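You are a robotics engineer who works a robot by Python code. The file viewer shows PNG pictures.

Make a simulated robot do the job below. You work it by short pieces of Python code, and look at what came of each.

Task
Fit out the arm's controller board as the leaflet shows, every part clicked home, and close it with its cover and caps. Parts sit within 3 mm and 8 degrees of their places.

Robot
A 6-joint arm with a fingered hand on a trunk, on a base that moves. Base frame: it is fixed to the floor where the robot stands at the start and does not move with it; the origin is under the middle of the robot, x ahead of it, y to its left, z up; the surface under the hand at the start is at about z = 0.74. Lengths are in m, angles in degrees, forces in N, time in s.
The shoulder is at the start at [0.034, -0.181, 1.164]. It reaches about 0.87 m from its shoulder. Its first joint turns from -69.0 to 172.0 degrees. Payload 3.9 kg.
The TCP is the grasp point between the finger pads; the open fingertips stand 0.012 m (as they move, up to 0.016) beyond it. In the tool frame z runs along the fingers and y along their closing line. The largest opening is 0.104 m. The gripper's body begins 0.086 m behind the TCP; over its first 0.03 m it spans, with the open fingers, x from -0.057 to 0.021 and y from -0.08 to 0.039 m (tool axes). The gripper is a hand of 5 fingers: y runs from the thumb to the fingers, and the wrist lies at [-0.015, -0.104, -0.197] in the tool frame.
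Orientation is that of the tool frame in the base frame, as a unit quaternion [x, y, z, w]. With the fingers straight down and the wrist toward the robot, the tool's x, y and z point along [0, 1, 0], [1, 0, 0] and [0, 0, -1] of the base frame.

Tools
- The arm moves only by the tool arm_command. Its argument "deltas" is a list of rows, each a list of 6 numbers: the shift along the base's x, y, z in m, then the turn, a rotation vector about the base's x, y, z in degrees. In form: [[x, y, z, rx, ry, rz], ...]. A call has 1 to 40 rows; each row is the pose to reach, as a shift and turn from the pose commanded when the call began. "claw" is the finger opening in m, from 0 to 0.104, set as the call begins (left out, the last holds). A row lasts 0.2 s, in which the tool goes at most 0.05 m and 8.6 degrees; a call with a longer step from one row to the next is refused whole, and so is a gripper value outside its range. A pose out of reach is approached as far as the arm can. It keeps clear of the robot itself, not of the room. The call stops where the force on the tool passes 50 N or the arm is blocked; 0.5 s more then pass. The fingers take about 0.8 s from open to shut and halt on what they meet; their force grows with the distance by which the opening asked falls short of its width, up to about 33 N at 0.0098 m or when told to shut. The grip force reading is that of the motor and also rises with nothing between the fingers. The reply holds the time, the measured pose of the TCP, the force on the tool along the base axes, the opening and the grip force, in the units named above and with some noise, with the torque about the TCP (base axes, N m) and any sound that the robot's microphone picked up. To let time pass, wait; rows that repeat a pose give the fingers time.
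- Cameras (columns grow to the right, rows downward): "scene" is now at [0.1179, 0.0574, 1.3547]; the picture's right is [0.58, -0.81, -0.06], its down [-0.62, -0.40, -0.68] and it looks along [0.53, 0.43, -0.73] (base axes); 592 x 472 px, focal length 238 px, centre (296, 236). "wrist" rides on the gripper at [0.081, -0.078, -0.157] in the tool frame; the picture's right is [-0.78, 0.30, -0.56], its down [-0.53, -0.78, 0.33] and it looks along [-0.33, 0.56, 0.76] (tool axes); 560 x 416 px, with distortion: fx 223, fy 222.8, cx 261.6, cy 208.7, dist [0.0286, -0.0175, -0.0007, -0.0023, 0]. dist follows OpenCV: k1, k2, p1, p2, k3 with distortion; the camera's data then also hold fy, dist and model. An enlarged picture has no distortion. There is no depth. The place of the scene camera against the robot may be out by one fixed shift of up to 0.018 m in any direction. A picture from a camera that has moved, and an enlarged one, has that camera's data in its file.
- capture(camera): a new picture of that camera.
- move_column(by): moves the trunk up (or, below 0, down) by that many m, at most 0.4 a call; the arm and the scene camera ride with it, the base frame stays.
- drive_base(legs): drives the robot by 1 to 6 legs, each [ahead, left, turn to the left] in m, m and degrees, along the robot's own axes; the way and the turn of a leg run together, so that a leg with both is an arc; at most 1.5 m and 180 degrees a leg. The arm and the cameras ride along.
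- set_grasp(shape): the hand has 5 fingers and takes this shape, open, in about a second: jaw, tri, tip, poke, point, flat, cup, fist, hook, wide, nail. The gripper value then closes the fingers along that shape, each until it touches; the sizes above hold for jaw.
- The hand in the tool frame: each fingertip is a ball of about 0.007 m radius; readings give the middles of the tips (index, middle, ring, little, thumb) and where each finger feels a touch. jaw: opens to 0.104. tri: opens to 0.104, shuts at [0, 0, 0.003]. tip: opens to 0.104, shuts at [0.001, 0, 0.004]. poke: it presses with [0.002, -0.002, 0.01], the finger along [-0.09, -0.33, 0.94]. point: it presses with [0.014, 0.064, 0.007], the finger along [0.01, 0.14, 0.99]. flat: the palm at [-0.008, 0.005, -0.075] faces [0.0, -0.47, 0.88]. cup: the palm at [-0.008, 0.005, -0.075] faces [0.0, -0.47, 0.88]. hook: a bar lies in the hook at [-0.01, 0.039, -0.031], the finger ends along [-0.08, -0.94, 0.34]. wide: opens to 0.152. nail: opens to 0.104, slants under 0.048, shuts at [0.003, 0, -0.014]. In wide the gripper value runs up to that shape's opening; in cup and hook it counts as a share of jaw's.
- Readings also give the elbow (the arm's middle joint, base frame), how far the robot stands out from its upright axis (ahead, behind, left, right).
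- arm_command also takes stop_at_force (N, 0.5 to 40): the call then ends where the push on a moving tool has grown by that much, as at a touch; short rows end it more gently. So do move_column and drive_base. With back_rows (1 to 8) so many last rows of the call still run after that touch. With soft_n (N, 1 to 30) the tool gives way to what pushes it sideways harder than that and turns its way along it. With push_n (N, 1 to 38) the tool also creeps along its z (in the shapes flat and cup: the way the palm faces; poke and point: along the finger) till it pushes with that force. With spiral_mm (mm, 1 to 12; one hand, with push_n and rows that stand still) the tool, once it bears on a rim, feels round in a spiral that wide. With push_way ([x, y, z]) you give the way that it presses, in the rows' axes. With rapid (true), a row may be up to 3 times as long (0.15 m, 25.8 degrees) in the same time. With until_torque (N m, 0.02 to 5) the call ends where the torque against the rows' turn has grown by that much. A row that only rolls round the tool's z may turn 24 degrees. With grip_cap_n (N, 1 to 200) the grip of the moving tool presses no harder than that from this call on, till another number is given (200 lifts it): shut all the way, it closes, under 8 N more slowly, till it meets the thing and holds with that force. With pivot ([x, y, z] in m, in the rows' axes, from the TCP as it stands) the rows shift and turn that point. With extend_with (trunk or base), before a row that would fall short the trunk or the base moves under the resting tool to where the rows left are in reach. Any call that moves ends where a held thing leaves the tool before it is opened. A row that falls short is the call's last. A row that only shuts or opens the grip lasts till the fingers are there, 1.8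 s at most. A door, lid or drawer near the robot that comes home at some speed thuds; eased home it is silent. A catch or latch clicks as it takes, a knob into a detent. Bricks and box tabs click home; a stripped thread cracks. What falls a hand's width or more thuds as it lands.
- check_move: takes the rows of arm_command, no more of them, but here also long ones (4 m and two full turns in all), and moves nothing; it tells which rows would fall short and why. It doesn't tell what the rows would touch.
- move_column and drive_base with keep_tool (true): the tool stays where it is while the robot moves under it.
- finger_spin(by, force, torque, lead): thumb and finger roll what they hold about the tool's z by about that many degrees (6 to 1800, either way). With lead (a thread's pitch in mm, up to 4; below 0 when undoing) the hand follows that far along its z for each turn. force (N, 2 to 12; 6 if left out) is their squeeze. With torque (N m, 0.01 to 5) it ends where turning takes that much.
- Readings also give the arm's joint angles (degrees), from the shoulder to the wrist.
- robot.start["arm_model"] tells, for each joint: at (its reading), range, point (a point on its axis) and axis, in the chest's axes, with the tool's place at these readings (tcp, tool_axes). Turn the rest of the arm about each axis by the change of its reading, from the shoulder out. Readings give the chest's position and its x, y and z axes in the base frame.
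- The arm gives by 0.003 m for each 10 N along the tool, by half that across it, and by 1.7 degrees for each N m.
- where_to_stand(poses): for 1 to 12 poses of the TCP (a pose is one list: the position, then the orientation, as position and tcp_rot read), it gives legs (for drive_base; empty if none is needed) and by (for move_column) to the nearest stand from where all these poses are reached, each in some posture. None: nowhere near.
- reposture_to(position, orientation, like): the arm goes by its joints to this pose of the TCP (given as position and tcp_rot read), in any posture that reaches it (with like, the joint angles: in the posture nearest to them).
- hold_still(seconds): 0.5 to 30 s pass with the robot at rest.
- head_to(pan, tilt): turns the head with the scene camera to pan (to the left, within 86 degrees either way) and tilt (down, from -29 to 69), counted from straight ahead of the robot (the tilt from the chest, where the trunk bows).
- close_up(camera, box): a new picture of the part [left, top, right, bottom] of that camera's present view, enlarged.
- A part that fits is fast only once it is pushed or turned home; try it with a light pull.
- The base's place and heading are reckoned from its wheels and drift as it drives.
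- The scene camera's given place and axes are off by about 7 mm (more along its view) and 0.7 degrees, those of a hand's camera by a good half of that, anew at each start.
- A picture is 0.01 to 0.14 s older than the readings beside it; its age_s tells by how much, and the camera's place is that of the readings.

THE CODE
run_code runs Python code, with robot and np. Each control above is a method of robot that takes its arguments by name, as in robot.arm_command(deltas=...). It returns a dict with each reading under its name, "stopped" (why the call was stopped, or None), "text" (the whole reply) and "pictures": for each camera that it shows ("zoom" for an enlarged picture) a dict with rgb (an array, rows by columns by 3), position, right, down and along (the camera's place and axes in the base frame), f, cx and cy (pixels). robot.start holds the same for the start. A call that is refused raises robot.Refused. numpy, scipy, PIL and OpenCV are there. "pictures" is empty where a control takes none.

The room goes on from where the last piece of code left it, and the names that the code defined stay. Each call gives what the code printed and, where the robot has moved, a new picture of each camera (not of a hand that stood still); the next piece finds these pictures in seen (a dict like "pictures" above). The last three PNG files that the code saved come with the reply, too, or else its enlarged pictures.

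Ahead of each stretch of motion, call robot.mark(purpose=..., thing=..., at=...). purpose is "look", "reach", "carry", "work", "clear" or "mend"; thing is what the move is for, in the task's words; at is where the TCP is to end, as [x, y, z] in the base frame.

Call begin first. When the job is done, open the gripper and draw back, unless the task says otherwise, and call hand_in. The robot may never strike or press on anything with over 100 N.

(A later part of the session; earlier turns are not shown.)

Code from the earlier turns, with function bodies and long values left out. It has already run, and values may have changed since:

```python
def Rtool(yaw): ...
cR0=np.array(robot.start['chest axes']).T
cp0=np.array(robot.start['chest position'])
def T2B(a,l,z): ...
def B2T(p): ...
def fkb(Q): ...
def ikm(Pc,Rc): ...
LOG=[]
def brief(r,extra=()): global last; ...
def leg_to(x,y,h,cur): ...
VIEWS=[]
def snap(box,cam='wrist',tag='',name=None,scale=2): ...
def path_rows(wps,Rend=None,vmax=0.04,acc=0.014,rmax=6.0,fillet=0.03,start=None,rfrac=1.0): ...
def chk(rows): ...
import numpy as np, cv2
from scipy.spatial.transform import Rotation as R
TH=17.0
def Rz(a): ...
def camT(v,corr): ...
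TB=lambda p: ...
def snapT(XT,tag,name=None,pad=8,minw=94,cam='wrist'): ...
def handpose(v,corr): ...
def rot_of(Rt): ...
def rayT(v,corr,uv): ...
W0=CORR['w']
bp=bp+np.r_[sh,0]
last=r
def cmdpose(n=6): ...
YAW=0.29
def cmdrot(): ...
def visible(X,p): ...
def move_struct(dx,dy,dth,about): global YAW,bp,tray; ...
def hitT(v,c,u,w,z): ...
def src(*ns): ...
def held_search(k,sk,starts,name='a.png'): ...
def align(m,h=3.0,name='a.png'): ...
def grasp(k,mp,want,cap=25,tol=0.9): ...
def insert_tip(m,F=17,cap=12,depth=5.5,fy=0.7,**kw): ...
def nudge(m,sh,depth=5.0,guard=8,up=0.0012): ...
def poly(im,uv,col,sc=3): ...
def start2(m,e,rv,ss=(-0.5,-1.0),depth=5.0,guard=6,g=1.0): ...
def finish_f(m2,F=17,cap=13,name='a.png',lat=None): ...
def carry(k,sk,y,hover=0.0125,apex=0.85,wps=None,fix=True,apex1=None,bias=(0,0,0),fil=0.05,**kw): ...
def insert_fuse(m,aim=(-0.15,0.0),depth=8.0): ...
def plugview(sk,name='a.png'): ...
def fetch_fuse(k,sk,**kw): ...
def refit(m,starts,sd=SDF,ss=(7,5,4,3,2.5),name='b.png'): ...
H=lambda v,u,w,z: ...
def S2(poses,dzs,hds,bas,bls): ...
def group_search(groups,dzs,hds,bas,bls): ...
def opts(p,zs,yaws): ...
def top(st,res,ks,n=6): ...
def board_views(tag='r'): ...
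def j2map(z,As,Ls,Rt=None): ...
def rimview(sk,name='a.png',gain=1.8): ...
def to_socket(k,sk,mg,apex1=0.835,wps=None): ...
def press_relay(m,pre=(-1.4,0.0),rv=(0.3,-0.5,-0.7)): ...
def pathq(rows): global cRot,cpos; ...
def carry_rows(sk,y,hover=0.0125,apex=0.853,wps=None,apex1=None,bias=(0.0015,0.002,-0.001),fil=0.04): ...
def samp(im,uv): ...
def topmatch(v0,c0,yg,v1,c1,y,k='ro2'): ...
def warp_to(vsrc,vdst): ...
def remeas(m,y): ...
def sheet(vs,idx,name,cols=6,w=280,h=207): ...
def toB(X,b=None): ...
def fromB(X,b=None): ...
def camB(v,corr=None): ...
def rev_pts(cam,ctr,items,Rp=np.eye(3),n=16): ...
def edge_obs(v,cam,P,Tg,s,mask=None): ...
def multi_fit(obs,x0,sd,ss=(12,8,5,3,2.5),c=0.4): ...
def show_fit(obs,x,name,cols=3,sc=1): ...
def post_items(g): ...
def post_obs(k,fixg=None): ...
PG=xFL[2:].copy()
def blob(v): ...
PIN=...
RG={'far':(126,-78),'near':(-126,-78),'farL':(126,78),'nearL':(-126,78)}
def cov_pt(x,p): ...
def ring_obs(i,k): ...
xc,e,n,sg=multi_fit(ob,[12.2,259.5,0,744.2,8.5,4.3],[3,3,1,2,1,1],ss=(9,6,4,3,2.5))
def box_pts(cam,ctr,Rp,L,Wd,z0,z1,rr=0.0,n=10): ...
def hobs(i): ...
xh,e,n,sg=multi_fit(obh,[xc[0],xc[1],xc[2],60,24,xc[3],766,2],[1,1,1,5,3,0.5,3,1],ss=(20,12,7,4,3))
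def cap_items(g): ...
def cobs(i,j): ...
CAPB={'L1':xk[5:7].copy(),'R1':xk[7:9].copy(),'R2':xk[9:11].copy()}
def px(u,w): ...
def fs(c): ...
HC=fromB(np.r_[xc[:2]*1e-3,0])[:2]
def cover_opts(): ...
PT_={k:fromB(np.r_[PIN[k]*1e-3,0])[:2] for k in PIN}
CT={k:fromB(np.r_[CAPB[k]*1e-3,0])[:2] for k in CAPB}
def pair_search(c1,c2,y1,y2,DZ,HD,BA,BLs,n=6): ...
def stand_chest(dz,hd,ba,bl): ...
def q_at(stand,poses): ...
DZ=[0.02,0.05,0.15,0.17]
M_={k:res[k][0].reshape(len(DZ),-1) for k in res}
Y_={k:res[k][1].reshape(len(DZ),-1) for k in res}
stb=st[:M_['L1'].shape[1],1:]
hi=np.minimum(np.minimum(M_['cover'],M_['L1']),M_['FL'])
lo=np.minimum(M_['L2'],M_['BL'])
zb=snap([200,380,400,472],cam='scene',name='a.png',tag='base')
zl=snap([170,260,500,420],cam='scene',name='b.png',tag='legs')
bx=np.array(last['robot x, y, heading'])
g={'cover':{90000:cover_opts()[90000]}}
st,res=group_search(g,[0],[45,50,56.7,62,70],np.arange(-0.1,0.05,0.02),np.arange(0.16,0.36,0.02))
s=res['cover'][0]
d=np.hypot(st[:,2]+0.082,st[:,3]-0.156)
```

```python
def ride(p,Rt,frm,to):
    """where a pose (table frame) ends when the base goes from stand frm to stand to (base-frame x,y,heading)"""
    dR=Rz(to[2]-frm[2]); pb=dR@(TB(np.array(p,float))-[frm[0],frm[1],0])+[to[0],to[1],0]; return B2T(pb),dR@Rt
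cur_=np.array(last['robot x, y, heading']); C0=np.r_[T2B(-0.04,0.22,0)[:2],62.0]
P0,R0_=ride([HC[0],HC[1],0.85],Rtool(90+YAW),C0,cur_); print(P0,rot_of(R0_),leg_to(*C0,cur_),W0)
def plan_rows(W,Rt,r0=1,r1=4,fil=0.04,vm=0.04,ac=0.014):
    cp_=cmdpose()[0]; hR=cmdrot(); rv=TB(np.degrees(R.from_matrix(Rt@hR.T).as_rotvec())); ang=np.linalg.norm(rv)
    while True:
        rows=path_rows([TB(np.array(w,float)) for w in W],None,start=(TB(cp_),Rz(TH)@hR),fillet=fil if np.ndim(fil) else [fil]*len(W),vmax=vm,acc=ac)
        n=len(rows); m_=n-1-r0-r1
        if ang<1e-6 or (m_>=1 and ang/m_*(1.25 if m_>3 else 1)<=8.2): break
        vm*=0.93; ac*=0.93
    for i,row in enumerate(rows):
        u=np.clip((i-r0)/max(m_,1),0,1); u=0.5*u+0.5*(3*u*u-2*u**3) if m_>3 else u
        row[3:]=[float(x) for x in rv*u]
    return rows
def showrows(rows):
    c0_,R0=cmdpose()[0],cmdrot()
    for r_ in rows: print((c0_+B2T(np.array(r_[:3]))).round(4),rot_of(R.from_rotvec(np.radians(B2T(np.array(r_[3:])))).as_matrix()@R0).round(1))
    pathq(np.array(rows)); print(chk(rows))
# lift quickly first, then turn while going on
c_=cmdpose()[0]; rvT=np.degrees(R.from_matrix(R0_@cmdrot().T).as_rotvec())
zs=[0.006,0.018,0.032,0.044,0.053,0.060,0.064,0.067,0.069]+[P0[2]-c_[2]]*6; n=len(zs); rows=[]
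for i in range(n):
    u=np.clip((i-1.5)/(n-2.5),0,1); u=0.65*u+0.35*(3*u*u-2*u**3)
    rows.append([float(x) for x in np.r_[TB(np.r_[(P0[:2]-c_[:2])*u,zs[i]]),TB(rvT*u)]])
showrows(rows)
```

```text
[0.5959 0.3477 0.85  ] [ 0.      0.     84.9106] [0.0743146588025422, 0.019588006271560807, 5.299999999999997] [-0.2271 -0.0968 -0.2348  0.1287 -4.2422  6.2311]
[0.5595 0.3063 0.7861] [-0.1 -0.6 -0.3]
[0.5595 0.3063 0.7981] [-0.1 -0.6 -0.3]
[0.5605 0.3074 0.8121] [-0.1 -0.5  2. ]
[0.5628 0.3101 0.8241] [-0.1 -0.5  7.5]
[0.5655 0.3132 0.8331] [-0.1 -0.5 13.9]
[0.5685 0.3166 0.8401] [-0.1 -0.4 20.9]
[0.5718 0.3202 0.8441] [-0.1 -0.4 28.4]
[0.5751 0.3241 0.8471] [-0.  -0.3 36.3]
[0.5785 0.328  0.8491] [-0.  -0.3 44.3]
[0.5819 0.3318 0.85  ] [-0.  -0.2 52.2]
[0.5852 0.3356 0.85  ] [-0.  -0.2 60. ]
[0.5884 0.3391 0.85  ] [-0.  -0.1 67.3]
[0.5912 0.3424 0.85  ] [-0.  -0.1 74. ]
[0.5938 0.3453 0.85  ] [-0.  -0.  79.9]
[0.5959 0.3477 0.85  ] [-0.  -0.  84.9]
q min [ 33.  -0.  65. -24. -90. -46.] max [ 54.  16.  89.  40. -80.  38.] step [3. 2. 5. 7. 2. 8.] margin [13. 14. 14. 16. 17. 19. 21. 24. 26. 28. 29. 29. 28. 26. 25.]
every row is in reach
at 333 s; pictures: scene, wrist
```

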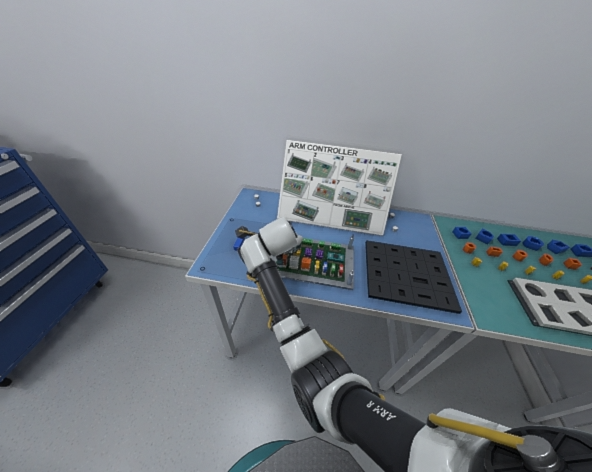

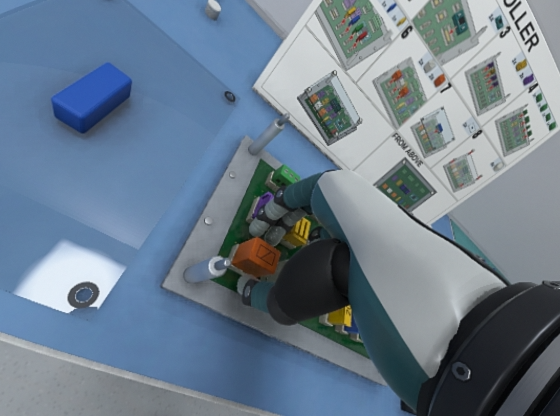

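```python
robot.mark(purpose='reach',thing='the cover by its handle',at=[float(x) for x in TB([HC[0],HC[1],0.7585])])
r=robot.arm_command(deltas=rows); brief(r)
cur_=np.array(last['robot x, y, heading'])
r=robot.drive_base(legs=[leg_to(*C0,cur_)]); brief(r); print(last['robot x, y, heading'],C0); print(cmdpose(),rot_of(cmdrot())); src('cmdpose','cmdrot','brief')
```

```text
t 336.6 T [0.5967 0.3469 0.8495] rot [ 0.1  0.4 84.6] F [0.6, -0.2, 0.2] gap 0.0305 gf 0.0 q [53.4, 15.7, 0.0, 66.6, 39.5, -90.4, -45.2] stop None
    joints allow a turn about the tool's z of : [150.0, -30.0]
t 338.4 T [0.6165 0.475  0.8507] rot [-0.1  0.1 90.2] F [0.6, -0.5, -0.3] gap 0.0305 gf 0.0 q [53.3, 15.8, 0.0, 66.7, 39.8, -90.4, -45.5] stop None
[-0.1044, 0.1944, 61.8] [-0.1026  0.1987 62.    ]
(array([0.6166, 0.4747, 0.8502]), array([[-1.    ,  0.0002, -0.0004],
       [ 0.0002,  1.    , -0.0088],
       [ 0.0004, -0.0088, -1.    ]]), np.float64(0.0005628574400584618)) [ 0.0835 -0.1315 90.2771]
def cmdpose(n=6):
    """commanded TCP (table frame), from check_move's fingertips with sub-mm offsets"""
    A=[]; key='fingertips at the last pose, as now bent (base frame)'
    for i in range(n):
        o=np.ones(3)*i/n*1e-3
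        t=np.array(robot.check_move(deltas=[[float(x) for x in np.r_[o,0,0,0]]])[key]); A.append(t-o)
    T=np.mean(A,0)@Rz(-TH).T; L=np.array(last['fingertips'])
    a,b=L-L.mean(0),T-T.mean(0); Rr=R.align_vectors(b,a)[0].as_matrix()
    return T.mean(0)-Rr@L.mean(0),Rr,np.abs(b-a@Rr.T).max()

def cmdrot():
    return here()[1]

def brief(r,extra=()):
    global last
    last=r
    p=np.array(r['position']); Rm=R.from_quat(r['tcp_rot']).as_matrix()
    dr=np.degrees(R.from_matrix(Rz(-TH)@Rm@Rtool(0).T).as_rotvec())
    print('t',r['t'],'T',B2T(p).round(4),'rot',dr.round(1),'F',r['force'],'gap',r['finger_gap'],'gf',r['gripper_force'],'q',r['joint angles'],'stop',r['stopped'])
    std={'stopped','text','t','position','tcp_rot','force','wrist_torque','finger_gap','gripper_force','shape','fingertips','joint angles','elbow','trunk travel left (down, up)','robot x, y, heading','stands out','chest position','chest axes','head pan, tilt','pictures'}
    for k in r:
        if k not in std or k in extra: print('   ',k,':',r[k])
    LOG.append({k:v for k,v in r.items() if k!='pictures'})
at 338 s; pictures: scene, wrist
```

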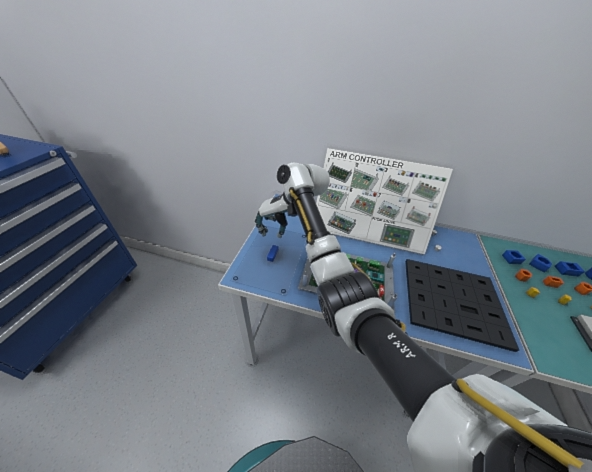

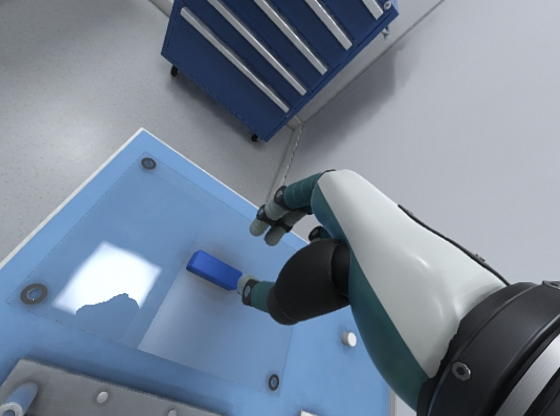

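```python
xc[4:6]=7.95,4.25; CAPG=np.array([9.45,740.1,754.3,8.7,753.4])
def cam_b(v,corr,b):
    c,Rc=camT(v,corr); return toB(c,b),Rz(-b[3])@Rc
def f_ring(k): return lambda cam:rev_pts(cam,cov_pt(xc,RG[k]),[('circ',xc[4],xc[3],'all'),('circ',xc[5],xc[3],'all')])
def f_handle(): return lambda cam:box_pts(cam,np.r_[xh[:2],0]*1e-3,Rz(xh[2]),*xh[3:8])
def f_cap(k): return lambda cam:rev_pts(cam,np.r_[CAPB[k]*1e-3,0],cap_items(CAPG)[:3])
def f_post(k): return lambda cam:rev_pts(cam,np.r_[PIN[k]*1e-3,0],post_items(PG))
def grab(feats,corr,tag='v',minw=60,pad=10):
    """one enlarged wrist picture per feature that is in view"""
    p=robot.capture(camera='wrist')['pictures']['wrist']; out=[]
    c,Rc=toB(B2T(np.array(p['position']))),None
    for nm,f in feats.items():
        X=fromB(f((c,None))[0])
        if visible(X,p)>0.6: v=snapT(X,tag,minw=minw,pad=pad); v['nm']=nm; out.append((v,f))
    del VIEWS[:-12]; return out
def bshift(x): return np.r_[bp[:2]+x[:2]*1e-3,bp[2],bp[3]+x[2]]
def register(vf,corr,x0=(0,0,0),ss=(25,15,9,5,3),name='a.png',sdc=(0.2,0.2,0.2,0.7,0.7,1.5),sdb=(6,6,0.7)):
    ob=[(v,(lambda x,v=v:cam_b(v,x[3:],bshift(x))),(lambda x,cam,f=f:f(cam))) for v,f in vf]
    x,e,n,sg=multi_fit(ob,np.r_[x0,corr],np.r_[sdb,sdc],ss=ss)
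    if name: show_fit(ob,x,name)
    hp,hR=handpose(vf[0][0],x[3:]); hB=toB(hp,bshift(x))
    print('shift',x[:3].round(2),'corr',x[3:].round(2),round(e,2),n,'| hand in board frame',(hB*1e3).round(2),rot_of(Rz(-bshift(x)[3])@hR).round(2))
    return x,hB,Rz(-bshift(x)[3])@hR
vf=grab({'near':f_ring('near'),'nearL':f_ring('nearL'),'far':f_ring('far'),'handle':f_handle(),'L1':f_cap('L1')},W0,pad=14)
for v,f in vf:
    b=blob(v)
    if b and v['nm'] in RG: o,d=rayT(v,W0,b[1]); print(v['nm'],((toB(o+d*(0.7441-o[2])/d[2])-cov_pt(xc,RG[v['nm']]))*1e3).round(1))
show_fit([(v,(lambda x,v=v:cam_b(v,W0,bp)),(lambda x,cam,f=f:f(cam))) for v,f in vf],None,'a.png')
```

```text
near [  1.4   0.7 744.1]
nearL [  1.8   1.2 744.1]
far [  1.9   0.2 744.1]
at 338 s; pictures: a.png
```

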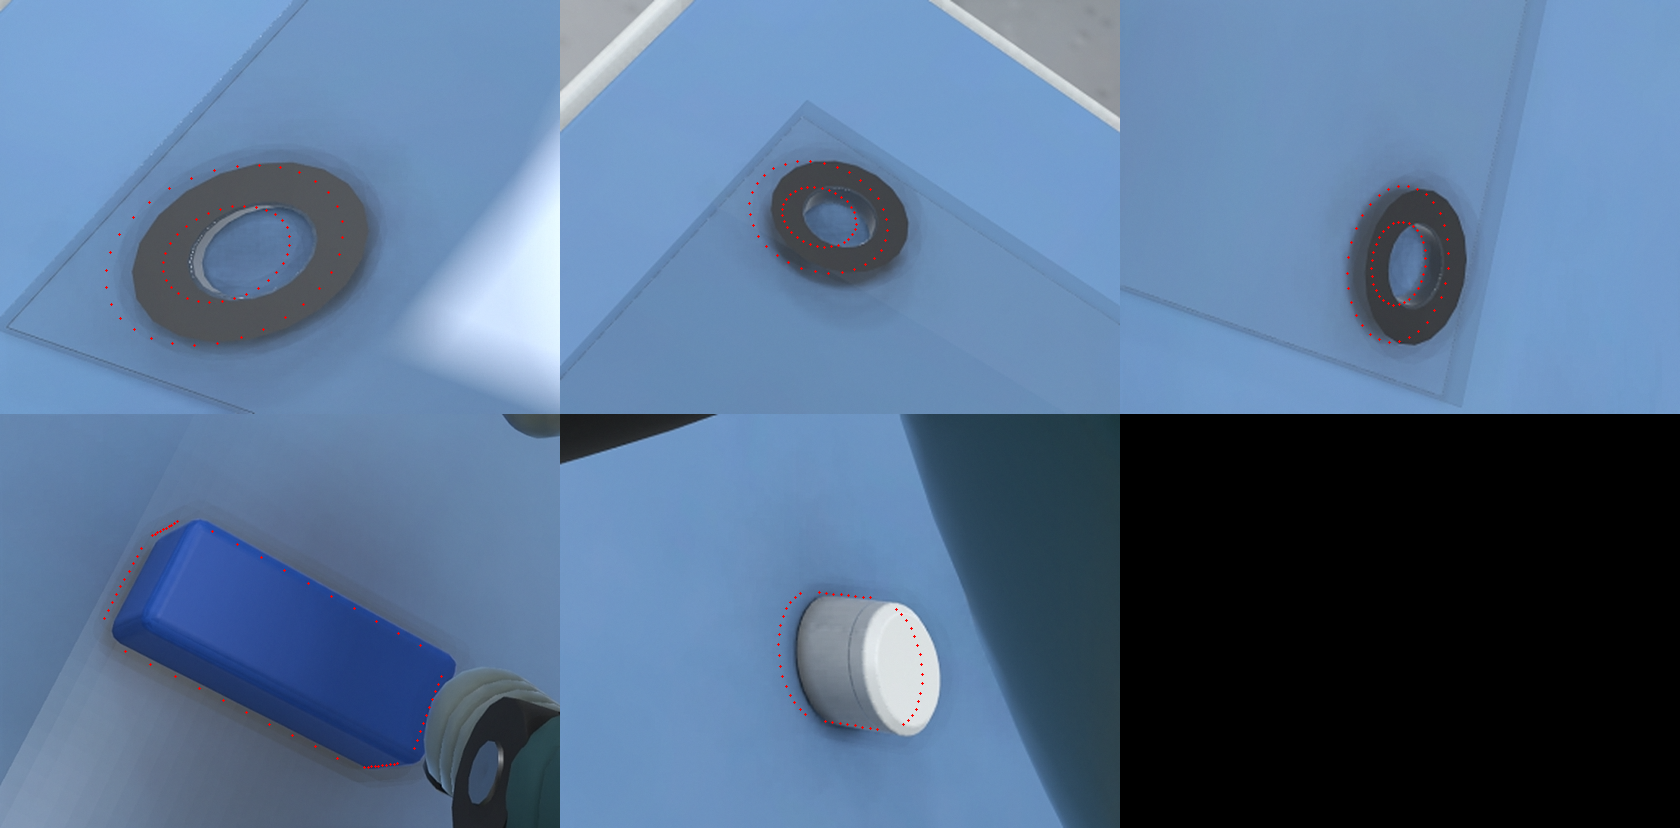

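```python
x,hB,hRB=register(vf,W0,x0=(1.6,0.9,0),ss=(9,6,4,3))
def adopt(x):
    move_struct(x[0]*1e-3,x[1]*1e-3,x[2],bp[:2].copy())
adopt(x); print(bp)
print('handle in board frame',xh[:2],'hand-cmd',((fromB(hB)-cmdpose()[0])*1e3).round(1))
zh=snap([240,160,340,240],cam='scene',name='b.png',tag='hand')
```

```text
shift [ 0.98  0.46 -0.11] corr [-0.31 -0.28 -0.23 -0.03 -4.14  7.28] 0.37 290 | hand in board frame [ 11.34 260.2  849.53] [ 0.05  0.09 90.18]
[0.6061 0.2154 0.7621 0.1041]
handle in board frame [ 13.0626 259.1605] hand-cmd [ 0.4  0.9 -0.7]
at 338 s; pictures: scene, wrist, a.png, b.png
```

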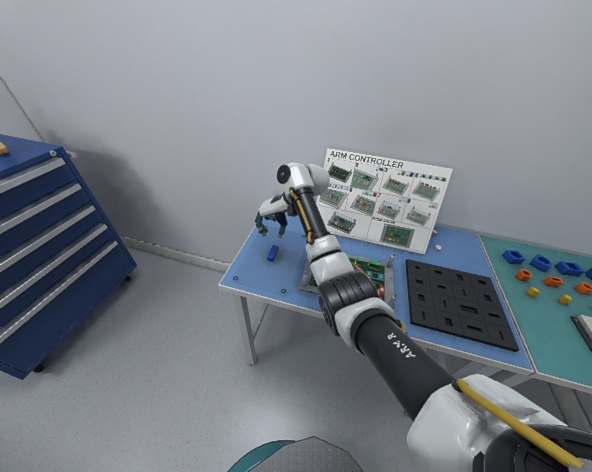

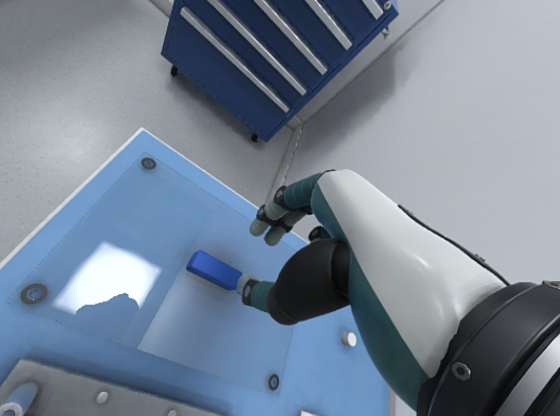

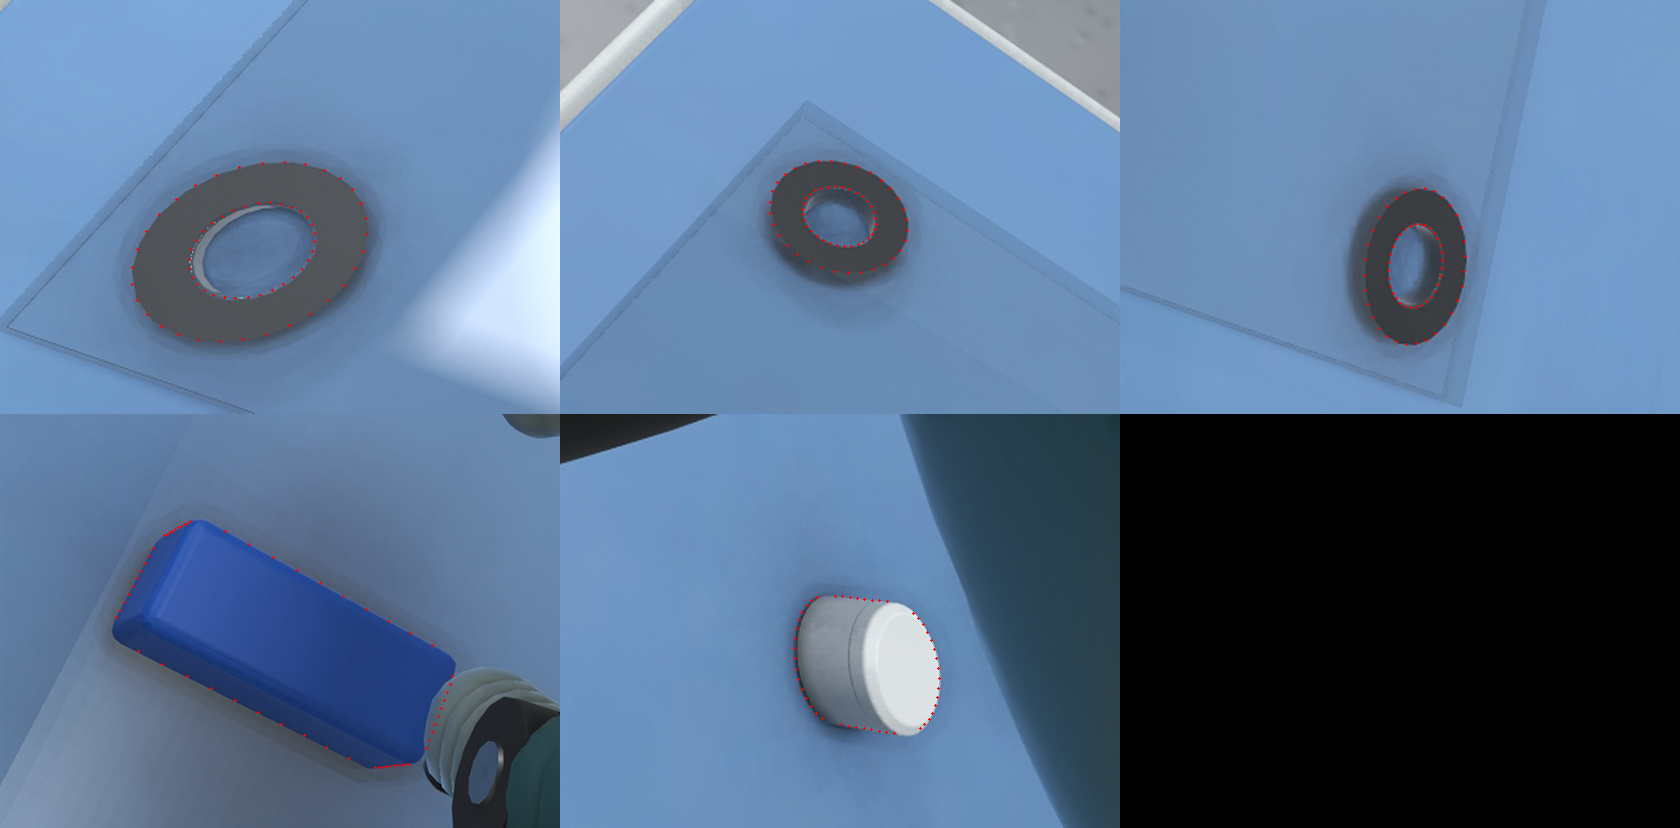

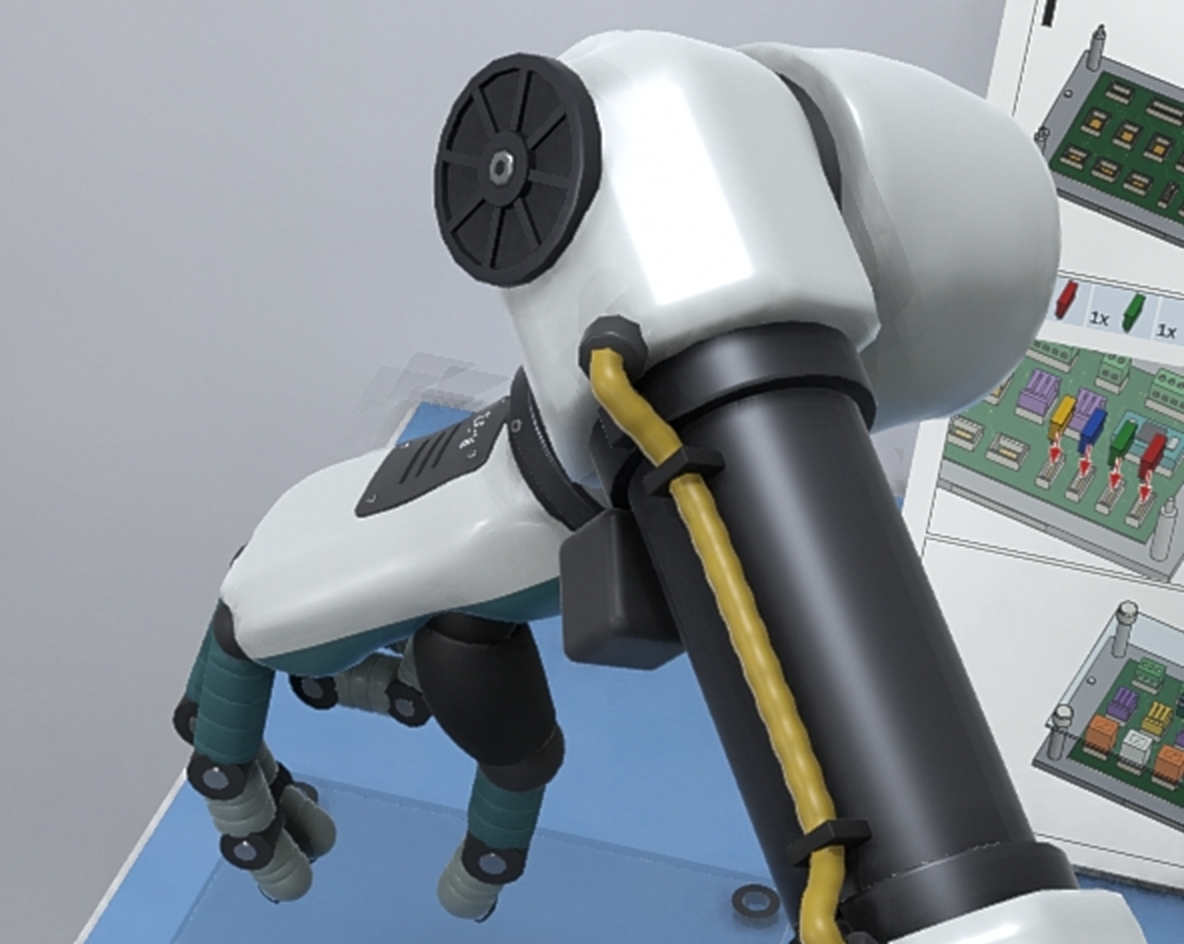

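```python
def relmove(dB,rvB=(0,0,0),**kw):
    """smooth straight move by dB (m, board axes) from the commanded pose"""
    d=Rz(bp[3])@np.array(dB,float); p0=cmdpose()[0]; pk={k:kw.pop(k) for k in list(kw) if k in('vmax','acc')}
    rows=path_rows([TB(p0+d)],None,start=(TB(p0),np.eye(3)),**pk); n=len(rows)
    for i,row in enumerate(rows): row[3:]=[float(x) for x in TB(np.array(rvB,float))*min(1,(i+1)/max(1,n-1))]
    r=robot.arm_command(deltas=rows,**kw); brief(r); return r
r=relmove(np.array([13.1,260.0,759.0])*1e-3-hB,(0,0,-0.15),claw=0.040,acc=0.012)
vf=grab({'near':f_ring('near'),'nearL':f_ring('nearL'),'far':f_ring('far'),'L1':f_cap('L1')},W0,pad=14)
x,hB,hRB=register(vf,W0,ss=(25,15,9,6,4,3),sdb=(2,2,0.3)); print(last['fingertips'])
z=snap([190,190,330,310],cam='wrist',name='b.png')
```

```text
t 340.1 T [0.6174 0.4739 0.7613] rot [ 0.   0.  90.4] F [-1.2, -1.4, 0.8] gap 0.0378 gf 0.0 q [51.2, 14.4, 0.0, 54.2, 39.9, -78.4, -54.0] stop None
    touch : [None, [-0.0148, 0.0411, -0.005], None, None, None]
    joints allow a turn about the tool's z of : [130.0, -10.0]
numpy/_core/fromnumeric.py:3860: RuntimeWarning: Mean of empty slice.
  return _methods._mean(a, axis=axis, dtype=dtype,
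numpy/_core/_methods.py:144: RuntimeWarning: invalid value encountered in scalar divide
  ret = ret.dtype.type(ret / rcount)
shift [0. 0. 0.] corr [-0.23 -0.1  -0.23  0.13 -4.24  6.23] nan 0 | hand in board frame [ 11.74 260.58 759.82] [ 0.16 -0.13 90.31]
[[0.0087, 0.0272, 0.0044], [-0.0082, 0.0275, 0.0044], [-0.0244, -0.007, -0.0556], [-0.0361, -0.0085, -0.0616], [0.0004, -0.0278, 0.0029]]
at 340 s; pictures: scene, wrist, a.png, b.png
```

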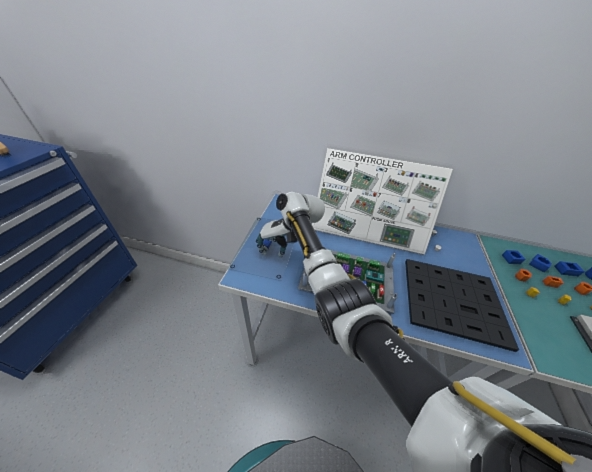

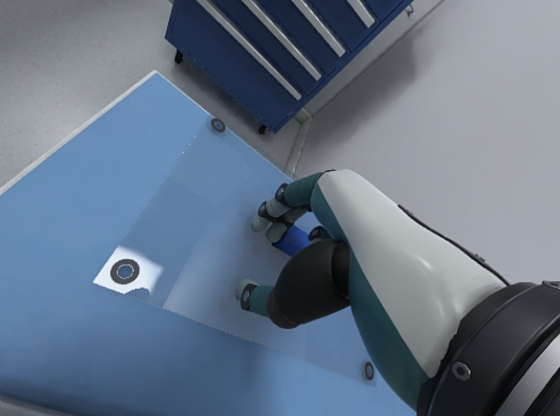

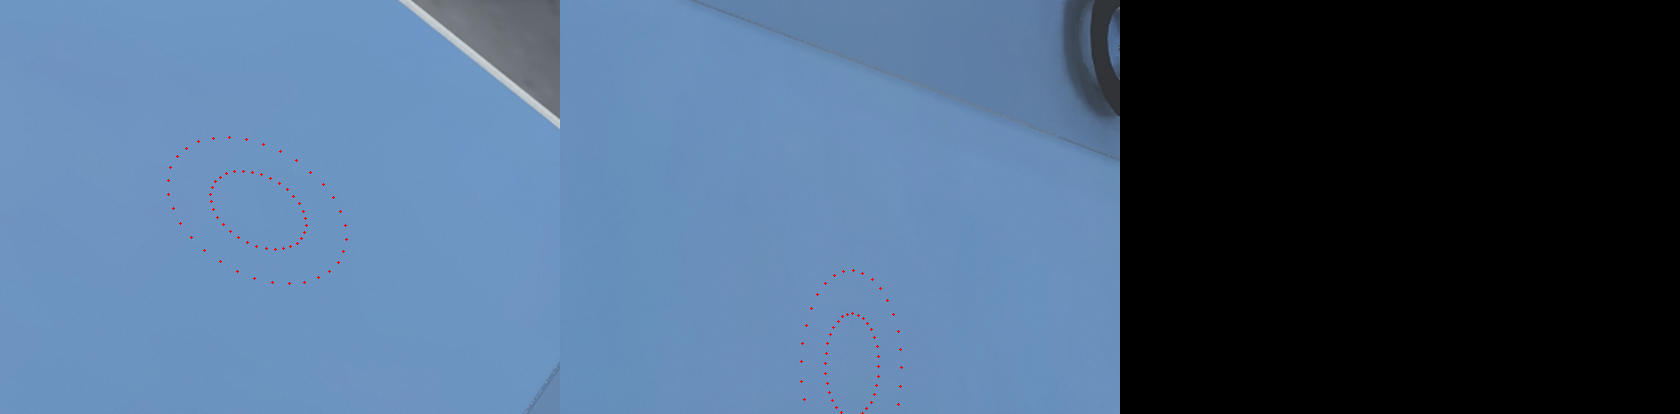

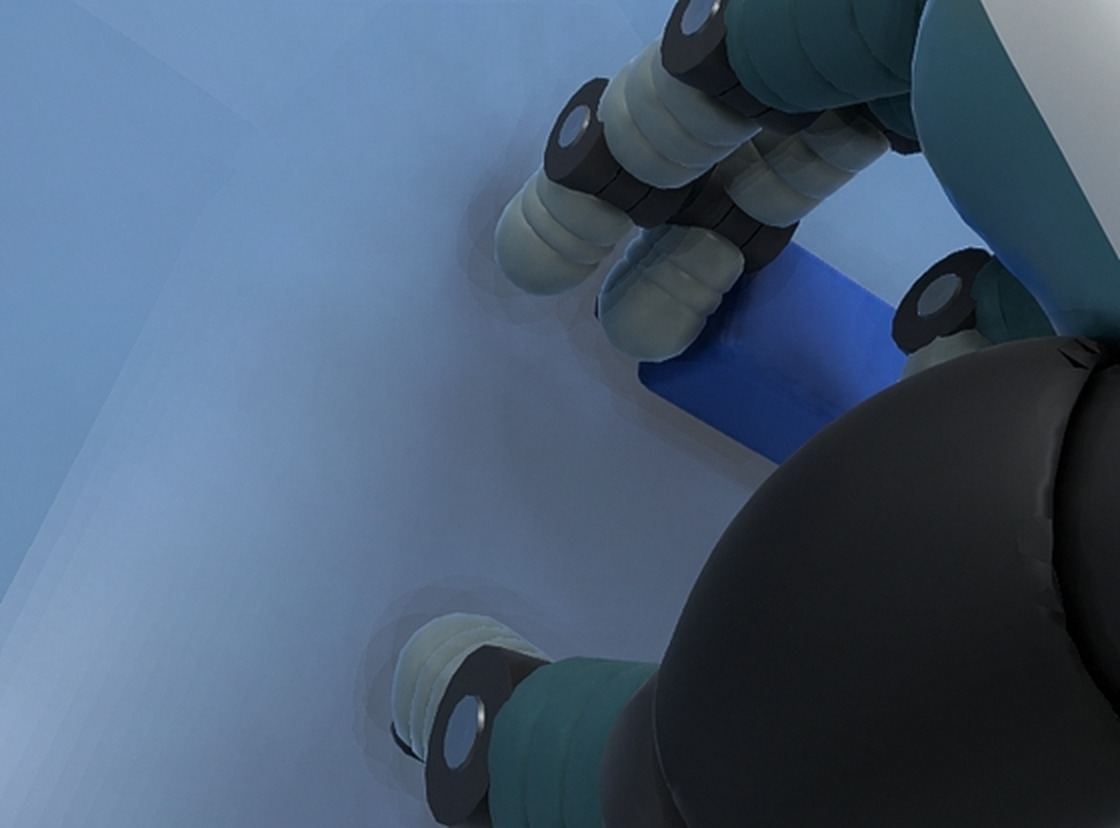

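```python
print(LOG[-1]['text'] if 'text' in LOG[-1] else LOG[-1])
va=snap([95,245,155,295],cam='wrist',tag='c'); vb=snap([190,102,250,147],cam='wrist',tag='c'); vc=snap([340,348,400,393],cam='wrist',tag='c')
cc=np.array([-0.31,-0.28,-0.23,-0.03,-4.14,7.28]); Pn={}
for v,k in ((va,'near'),(vb,'nearL'),(vc,'far')):
    b=blob(v); o,d=rayT(v,cc,b[1]); Pn[k]=toB(o+d*(0.7441-o[2])/d[2])*1e3; print(k,Pn[k].round(1),'moved',(Pn[k]-cov_pt(xc,RG[k])*1e3).round(1)[:2])
vw=snap([0,0,560,416],cam='wrist',tag='c')
zs=snap([210,190,420,330],cam='scene',name='b.png',tag='c')
vt=snap([120,50,190,102],cam='wrist',name='a.png',tag='c')
```

```text
t: 340.1
position: [0.4519, 0.6337, 0.7613]
tcp_rot: [-0.151, 0.989, 0.0, 0.0]
force: [-1.2, -1.4, 0.8]
wrist_torque: [0.05, 0.0, 0.09]
finger_gap: 0.0378
gripper_force: 0.0
shape: tri
fingertips: [[0.0087, 0.0272, 0.0044], [-0.0082, 0.0275, 0.0044], [-0.0244, -0.007, -0.0556], [-0.0361, -0.0085, -0.0616], [0.0004, -0.0278, 0.0029]]
touch: [-, [-0.0148, 0.0411, -0.005], -, -, -]
joint angles: [51.2, 14.4, 0.0, 54.2, 39.9, -78.4, -54.0]
elbow: [0.2623, 0.3253, 0.966]
joints allow a turn about the tool's z of: [130.0, -10.0]
trunk travel left (down, up): [-0.271, 0.186]
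robot x, y, heading: [-0.1044, 0.1943, 61.8]
stands out: [0.707, 0.312, 0.295, 0.422]
chest position: [-0.1025, 0.1928, 1.1667]
chest axes: [[0.4663, 0.8797, -0.0934], [-0.8834, 0.4685, 0.0025], [0.0459, 0.0814, 0.9956]]
head pan, tilt: [-30.1, 38.0]
near [-67.4 211.  744.1] moved [45.9 29.9]
nearL [-73.5 365.3 744.1] moved [39.7 28.3]
far [180.8 220.8 744.1] moved [42.1 39.9]
at 340 s; pictures: b.png, a.png
```

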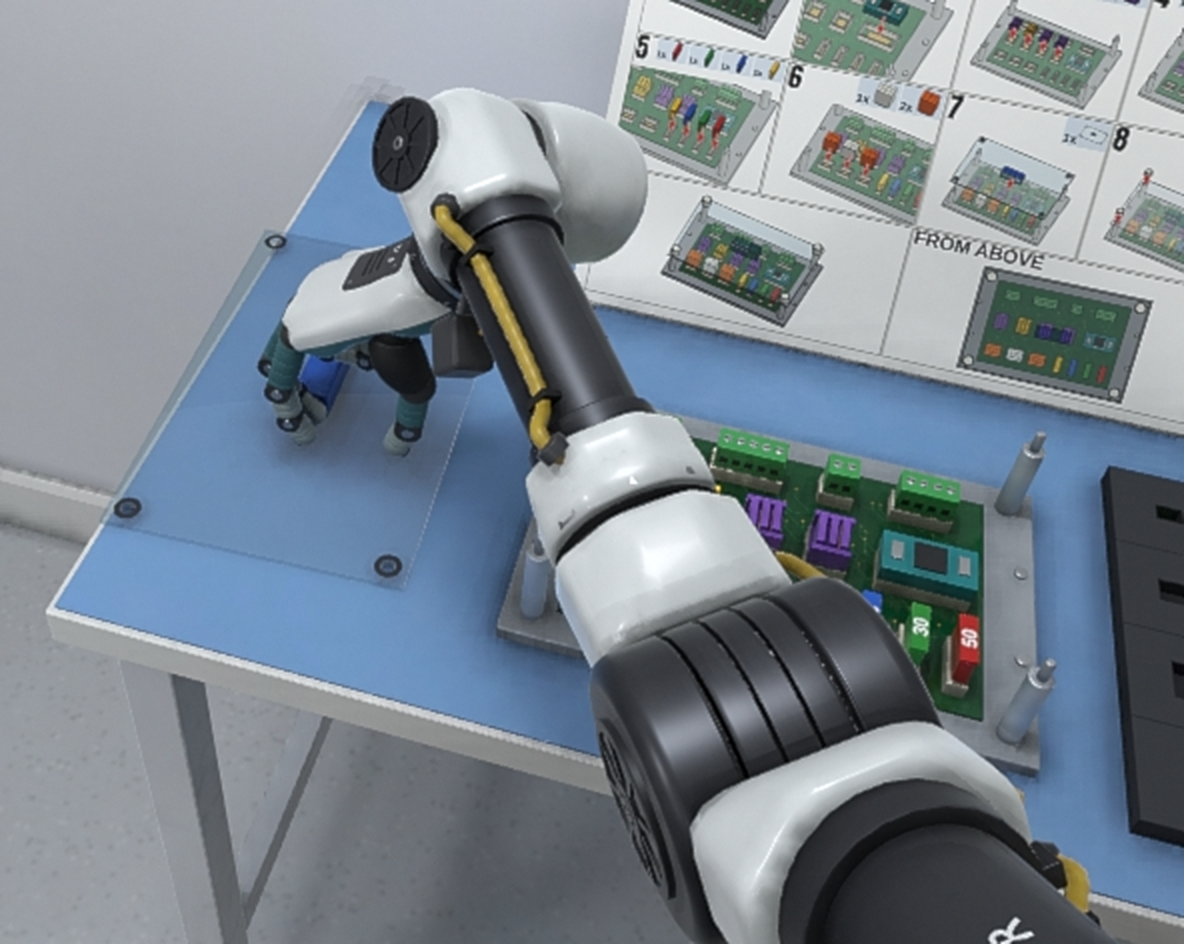

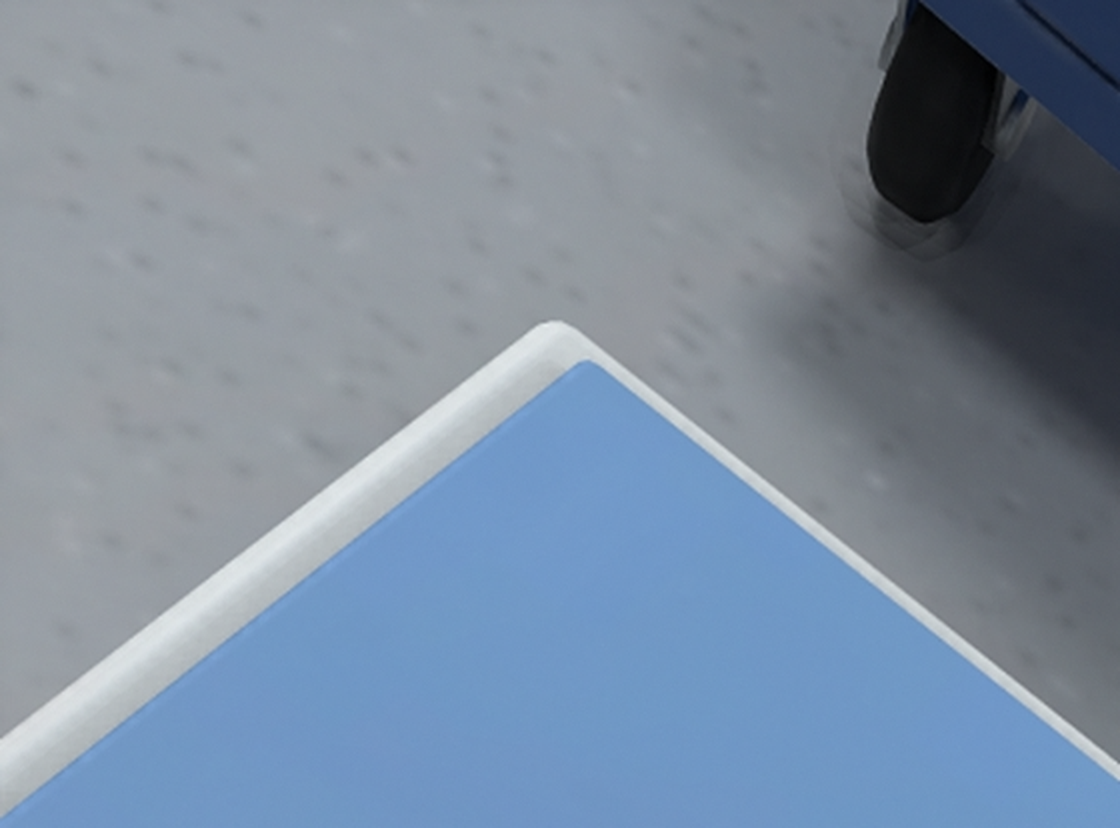

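```python
def cover_fit(vs,cov0,corr,sdc=(0.15,0.15,0.15,0.3,0.3,2.0),ss=(25,15,9,5,3),name='a.png'):
    ob=[(v,(lambda x,v=v:cam_b(v,x[3:],bp)),(lambda x,cam,k=k:rev_pts(cam,cov_pt(x,RG[k]),[('circ',xc[4],xc[3],'all'),('circ',xc[5],xc[3],'all')]))) for v,k in vs]
    x,e,n,sg=multi_fit(ob,np.r_[cov0,corr],np.r_[5,5,2,sdc],ss=ss); show_fit(ob,x,name)
    hp,hR=handpose(vs[0][0],x[3:]); hB=toB(hp); print('cover',x[:3].round(2),'corr',x[3:].round(2),round(e,2),n,'hand',(hB*1e3).round(2),rot_of(Rz(-bp[3])@hR).round(2)); return x,hB,Rz(-bp[3])@hR
xn,hB,hRB=cover_fit([(va,'near'),(vb,'nearL'),(vc,'far')],[54.8,294,2.3],cc)
xc[:3]=xn[:3]; xh[:3]=xn[:3]
tgt=np.r_[xc[:2]+Rz(xc[2])[:2,:2]@[0.3,0.9],759.0]*1e-3; d=tgt-hB; print(d*1e3)
c_=cmdpose()[0]; dT=Rz(bp[3])@d
Rt=Rz(xc[2]+90-rot_of(hRB)[2])@cmdrot()
W=[c_+[-0.003,-0.002,0.030],c_+dT*[1,1,0]+[0,0,0.032],c_+dT]
rows=plan_rows(W,Rt,r0=1,r1=2,fil=0.012,vm=0.018,ac=0.009); showrows(rows)
```

```text
cover [ 55.15 293.35   2.33] corr [-0.35 -0.25 -0.27 -0.   -4.16  5.51] 0.34 192 hand [ 11.25 259.59 759.94] [ 0.06  0.07 90.32]
[44.1587 34.6731 -0.9382]
[0.6181 0.4743 0.7647] [ 0.2 -0.1 90.4]
[0.6168 0.4735 0.7772] [ 0.2 -0.1 90.4]
[0.6217 0.4774 0.7898] [ 0.2 -0.1 90.7]
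[0.6341 0.4871 0.7908] [ 0.2 -0.1 91.2]
[0.6465 0.4967 0.7913] [ 0.2 -0.1 91.7]
[0.6587 0.5063 0.7903] [ 0.2 -0.1 92.1]
[0.6626 0.5094 0.7764] [ 0.2 -0.1 92.4]
[0.6626 0.5094 0.7638] [ 0.2 -0.1 92.4]
[0.6626 0.5094 0.7591] [ 0.2 -0.1 92.4]
q min [ 51.  13.  10.  38. -81. -71.] max [ 77.  15.  56.  40. -65. -53.] step [10.  1. 19.  1.  7.  7.] margin [ 23.  25.  24.  17.   4. -99. -99. -99. -99.]
would fall short: row 6, 7, 8, 9 (row 6: the arm is stretched; short by 0.011 m and 0.0 degrees; the last pose is in reach with the trunk moved by -0.15 m; with extend_with the robot looks for a place from which the rows are in reach)
at 340 s; pictures: scene, wrist, a.png
```

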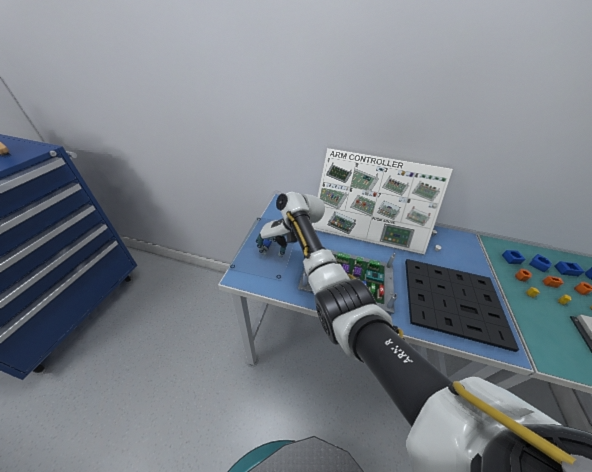

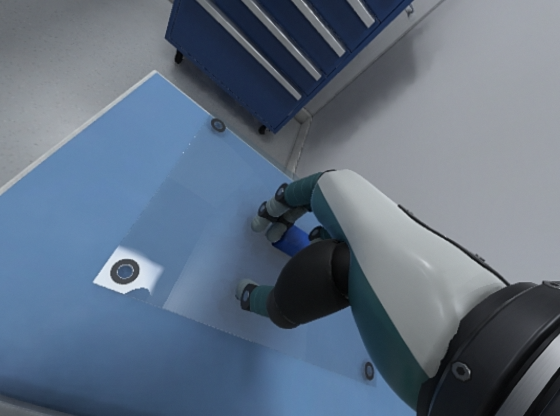

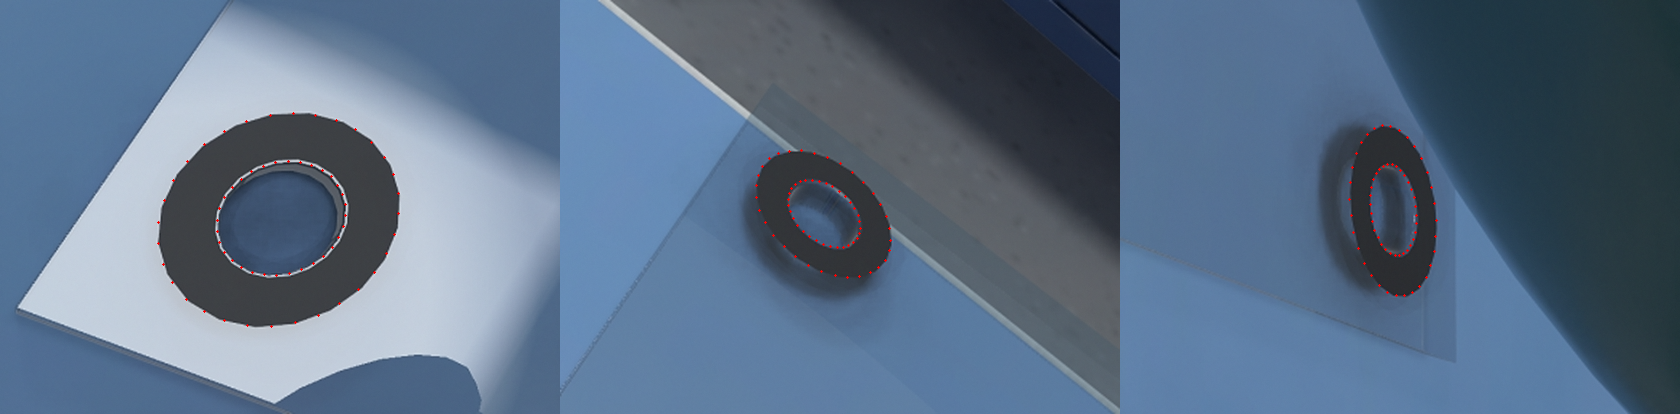

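```python
HC=fromB(np.r_[xc[:2]*1e-3,0])[:2]; BC=fromB([0.0023,0,0])[:2]; yg_=90+xc[2]+bp[3]
cp_list=[((HC[0],HC[1],0.758),Rtool(yg_)),((HC[0],HC[1],0.85),Rtool(yg_)),((0.63,0.36,0.86),Rtool(45)),((BC[0],BC[1],0.85),Rtool(0)),((BC[0],BC[1],0.82),Rtool(0))]
st,res=group_search({'cover':{0:cp_list}},[0],[56,59,62,64.2,67],np.arange(-0.03,0.04,0.01),np.arange(0.2,0.32,0.01)); top(st,res,['cover'],6)
cur_=np.array(last['robot x, y, heading']); print(B2T([cur_[0],cur_[1],0]))
# stand that carries the present arm posture over the handle
c_=cmdpose()[0]; dh=xc[2]+90-rot_of(hRB)[2]
pb=TB(c_+dT*[1,1,0])[:2]-(Rz(dh)@(TB(c_)-[cur_[0],cur_[1],0]))[:2]; C0b=np.r_[pb,cur_[2]+dh]; sT=B2T([*pb,0]); print(sT,C0b[2])
q_at((0,C0b[2],sT[0],sT[1]),cp_list)
```

```text
['cover']
   [ 0.   56.    0.01  0.27] {'cover': (20, 0)}
   [ 0.   56.    0.01  0.28] {'cover': (19, 0)}
   [ 0.   59.    0.01  0.25] {'cover': (19, 0)}
   [ 0.   56.    0.02  0.26] {'cover': (19, 0)}
   [ 0.   59.    0.02  0.24] {'cover': (18, 0)}
   [ 0.   64.2   0.01  0.21] {'cover': (18, 0)}
[-0.043   0.2163  0.    ]
[0.0105 0.2281 0.    ] 63.80482006538904
   [0.661 0.509 0.758] 92 [ 52.  14.  52.  40. -78. -55.] 22 elbow [0.4  0.26 0.97] wrist [0.68 0.41 0.96]
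   [0.661 0.509 0.85 ] 92 [ 54.  16.  65.  40. -90. -47.] 25 elbow [0.41 0.26 0.98] wrist [0.68 0.41 1.05]
   [0.63 0.36 0.86] 45 [ 21.  32. 111.  29. -87.  13.] 28 elbow [0.37 0.09 0.9 ] wrist [0.57 0.28 1.06]
   [0.608 0.215 0.85 ] 0 [-18.  76. 128.  27. -78.  91.] -99 elbow [ 0.4  -0.09  1.08] wrist [0.5  0.2  1.05]
   [0.608 0.215 0.82 ] 0 [-10.  55. 124.  17. -85.  74.] 18 elbow [ 0.35 -0.07  0.97] wrist [0.5  0.2  1.02]
at 340 s; pictures: scene, wrist
```

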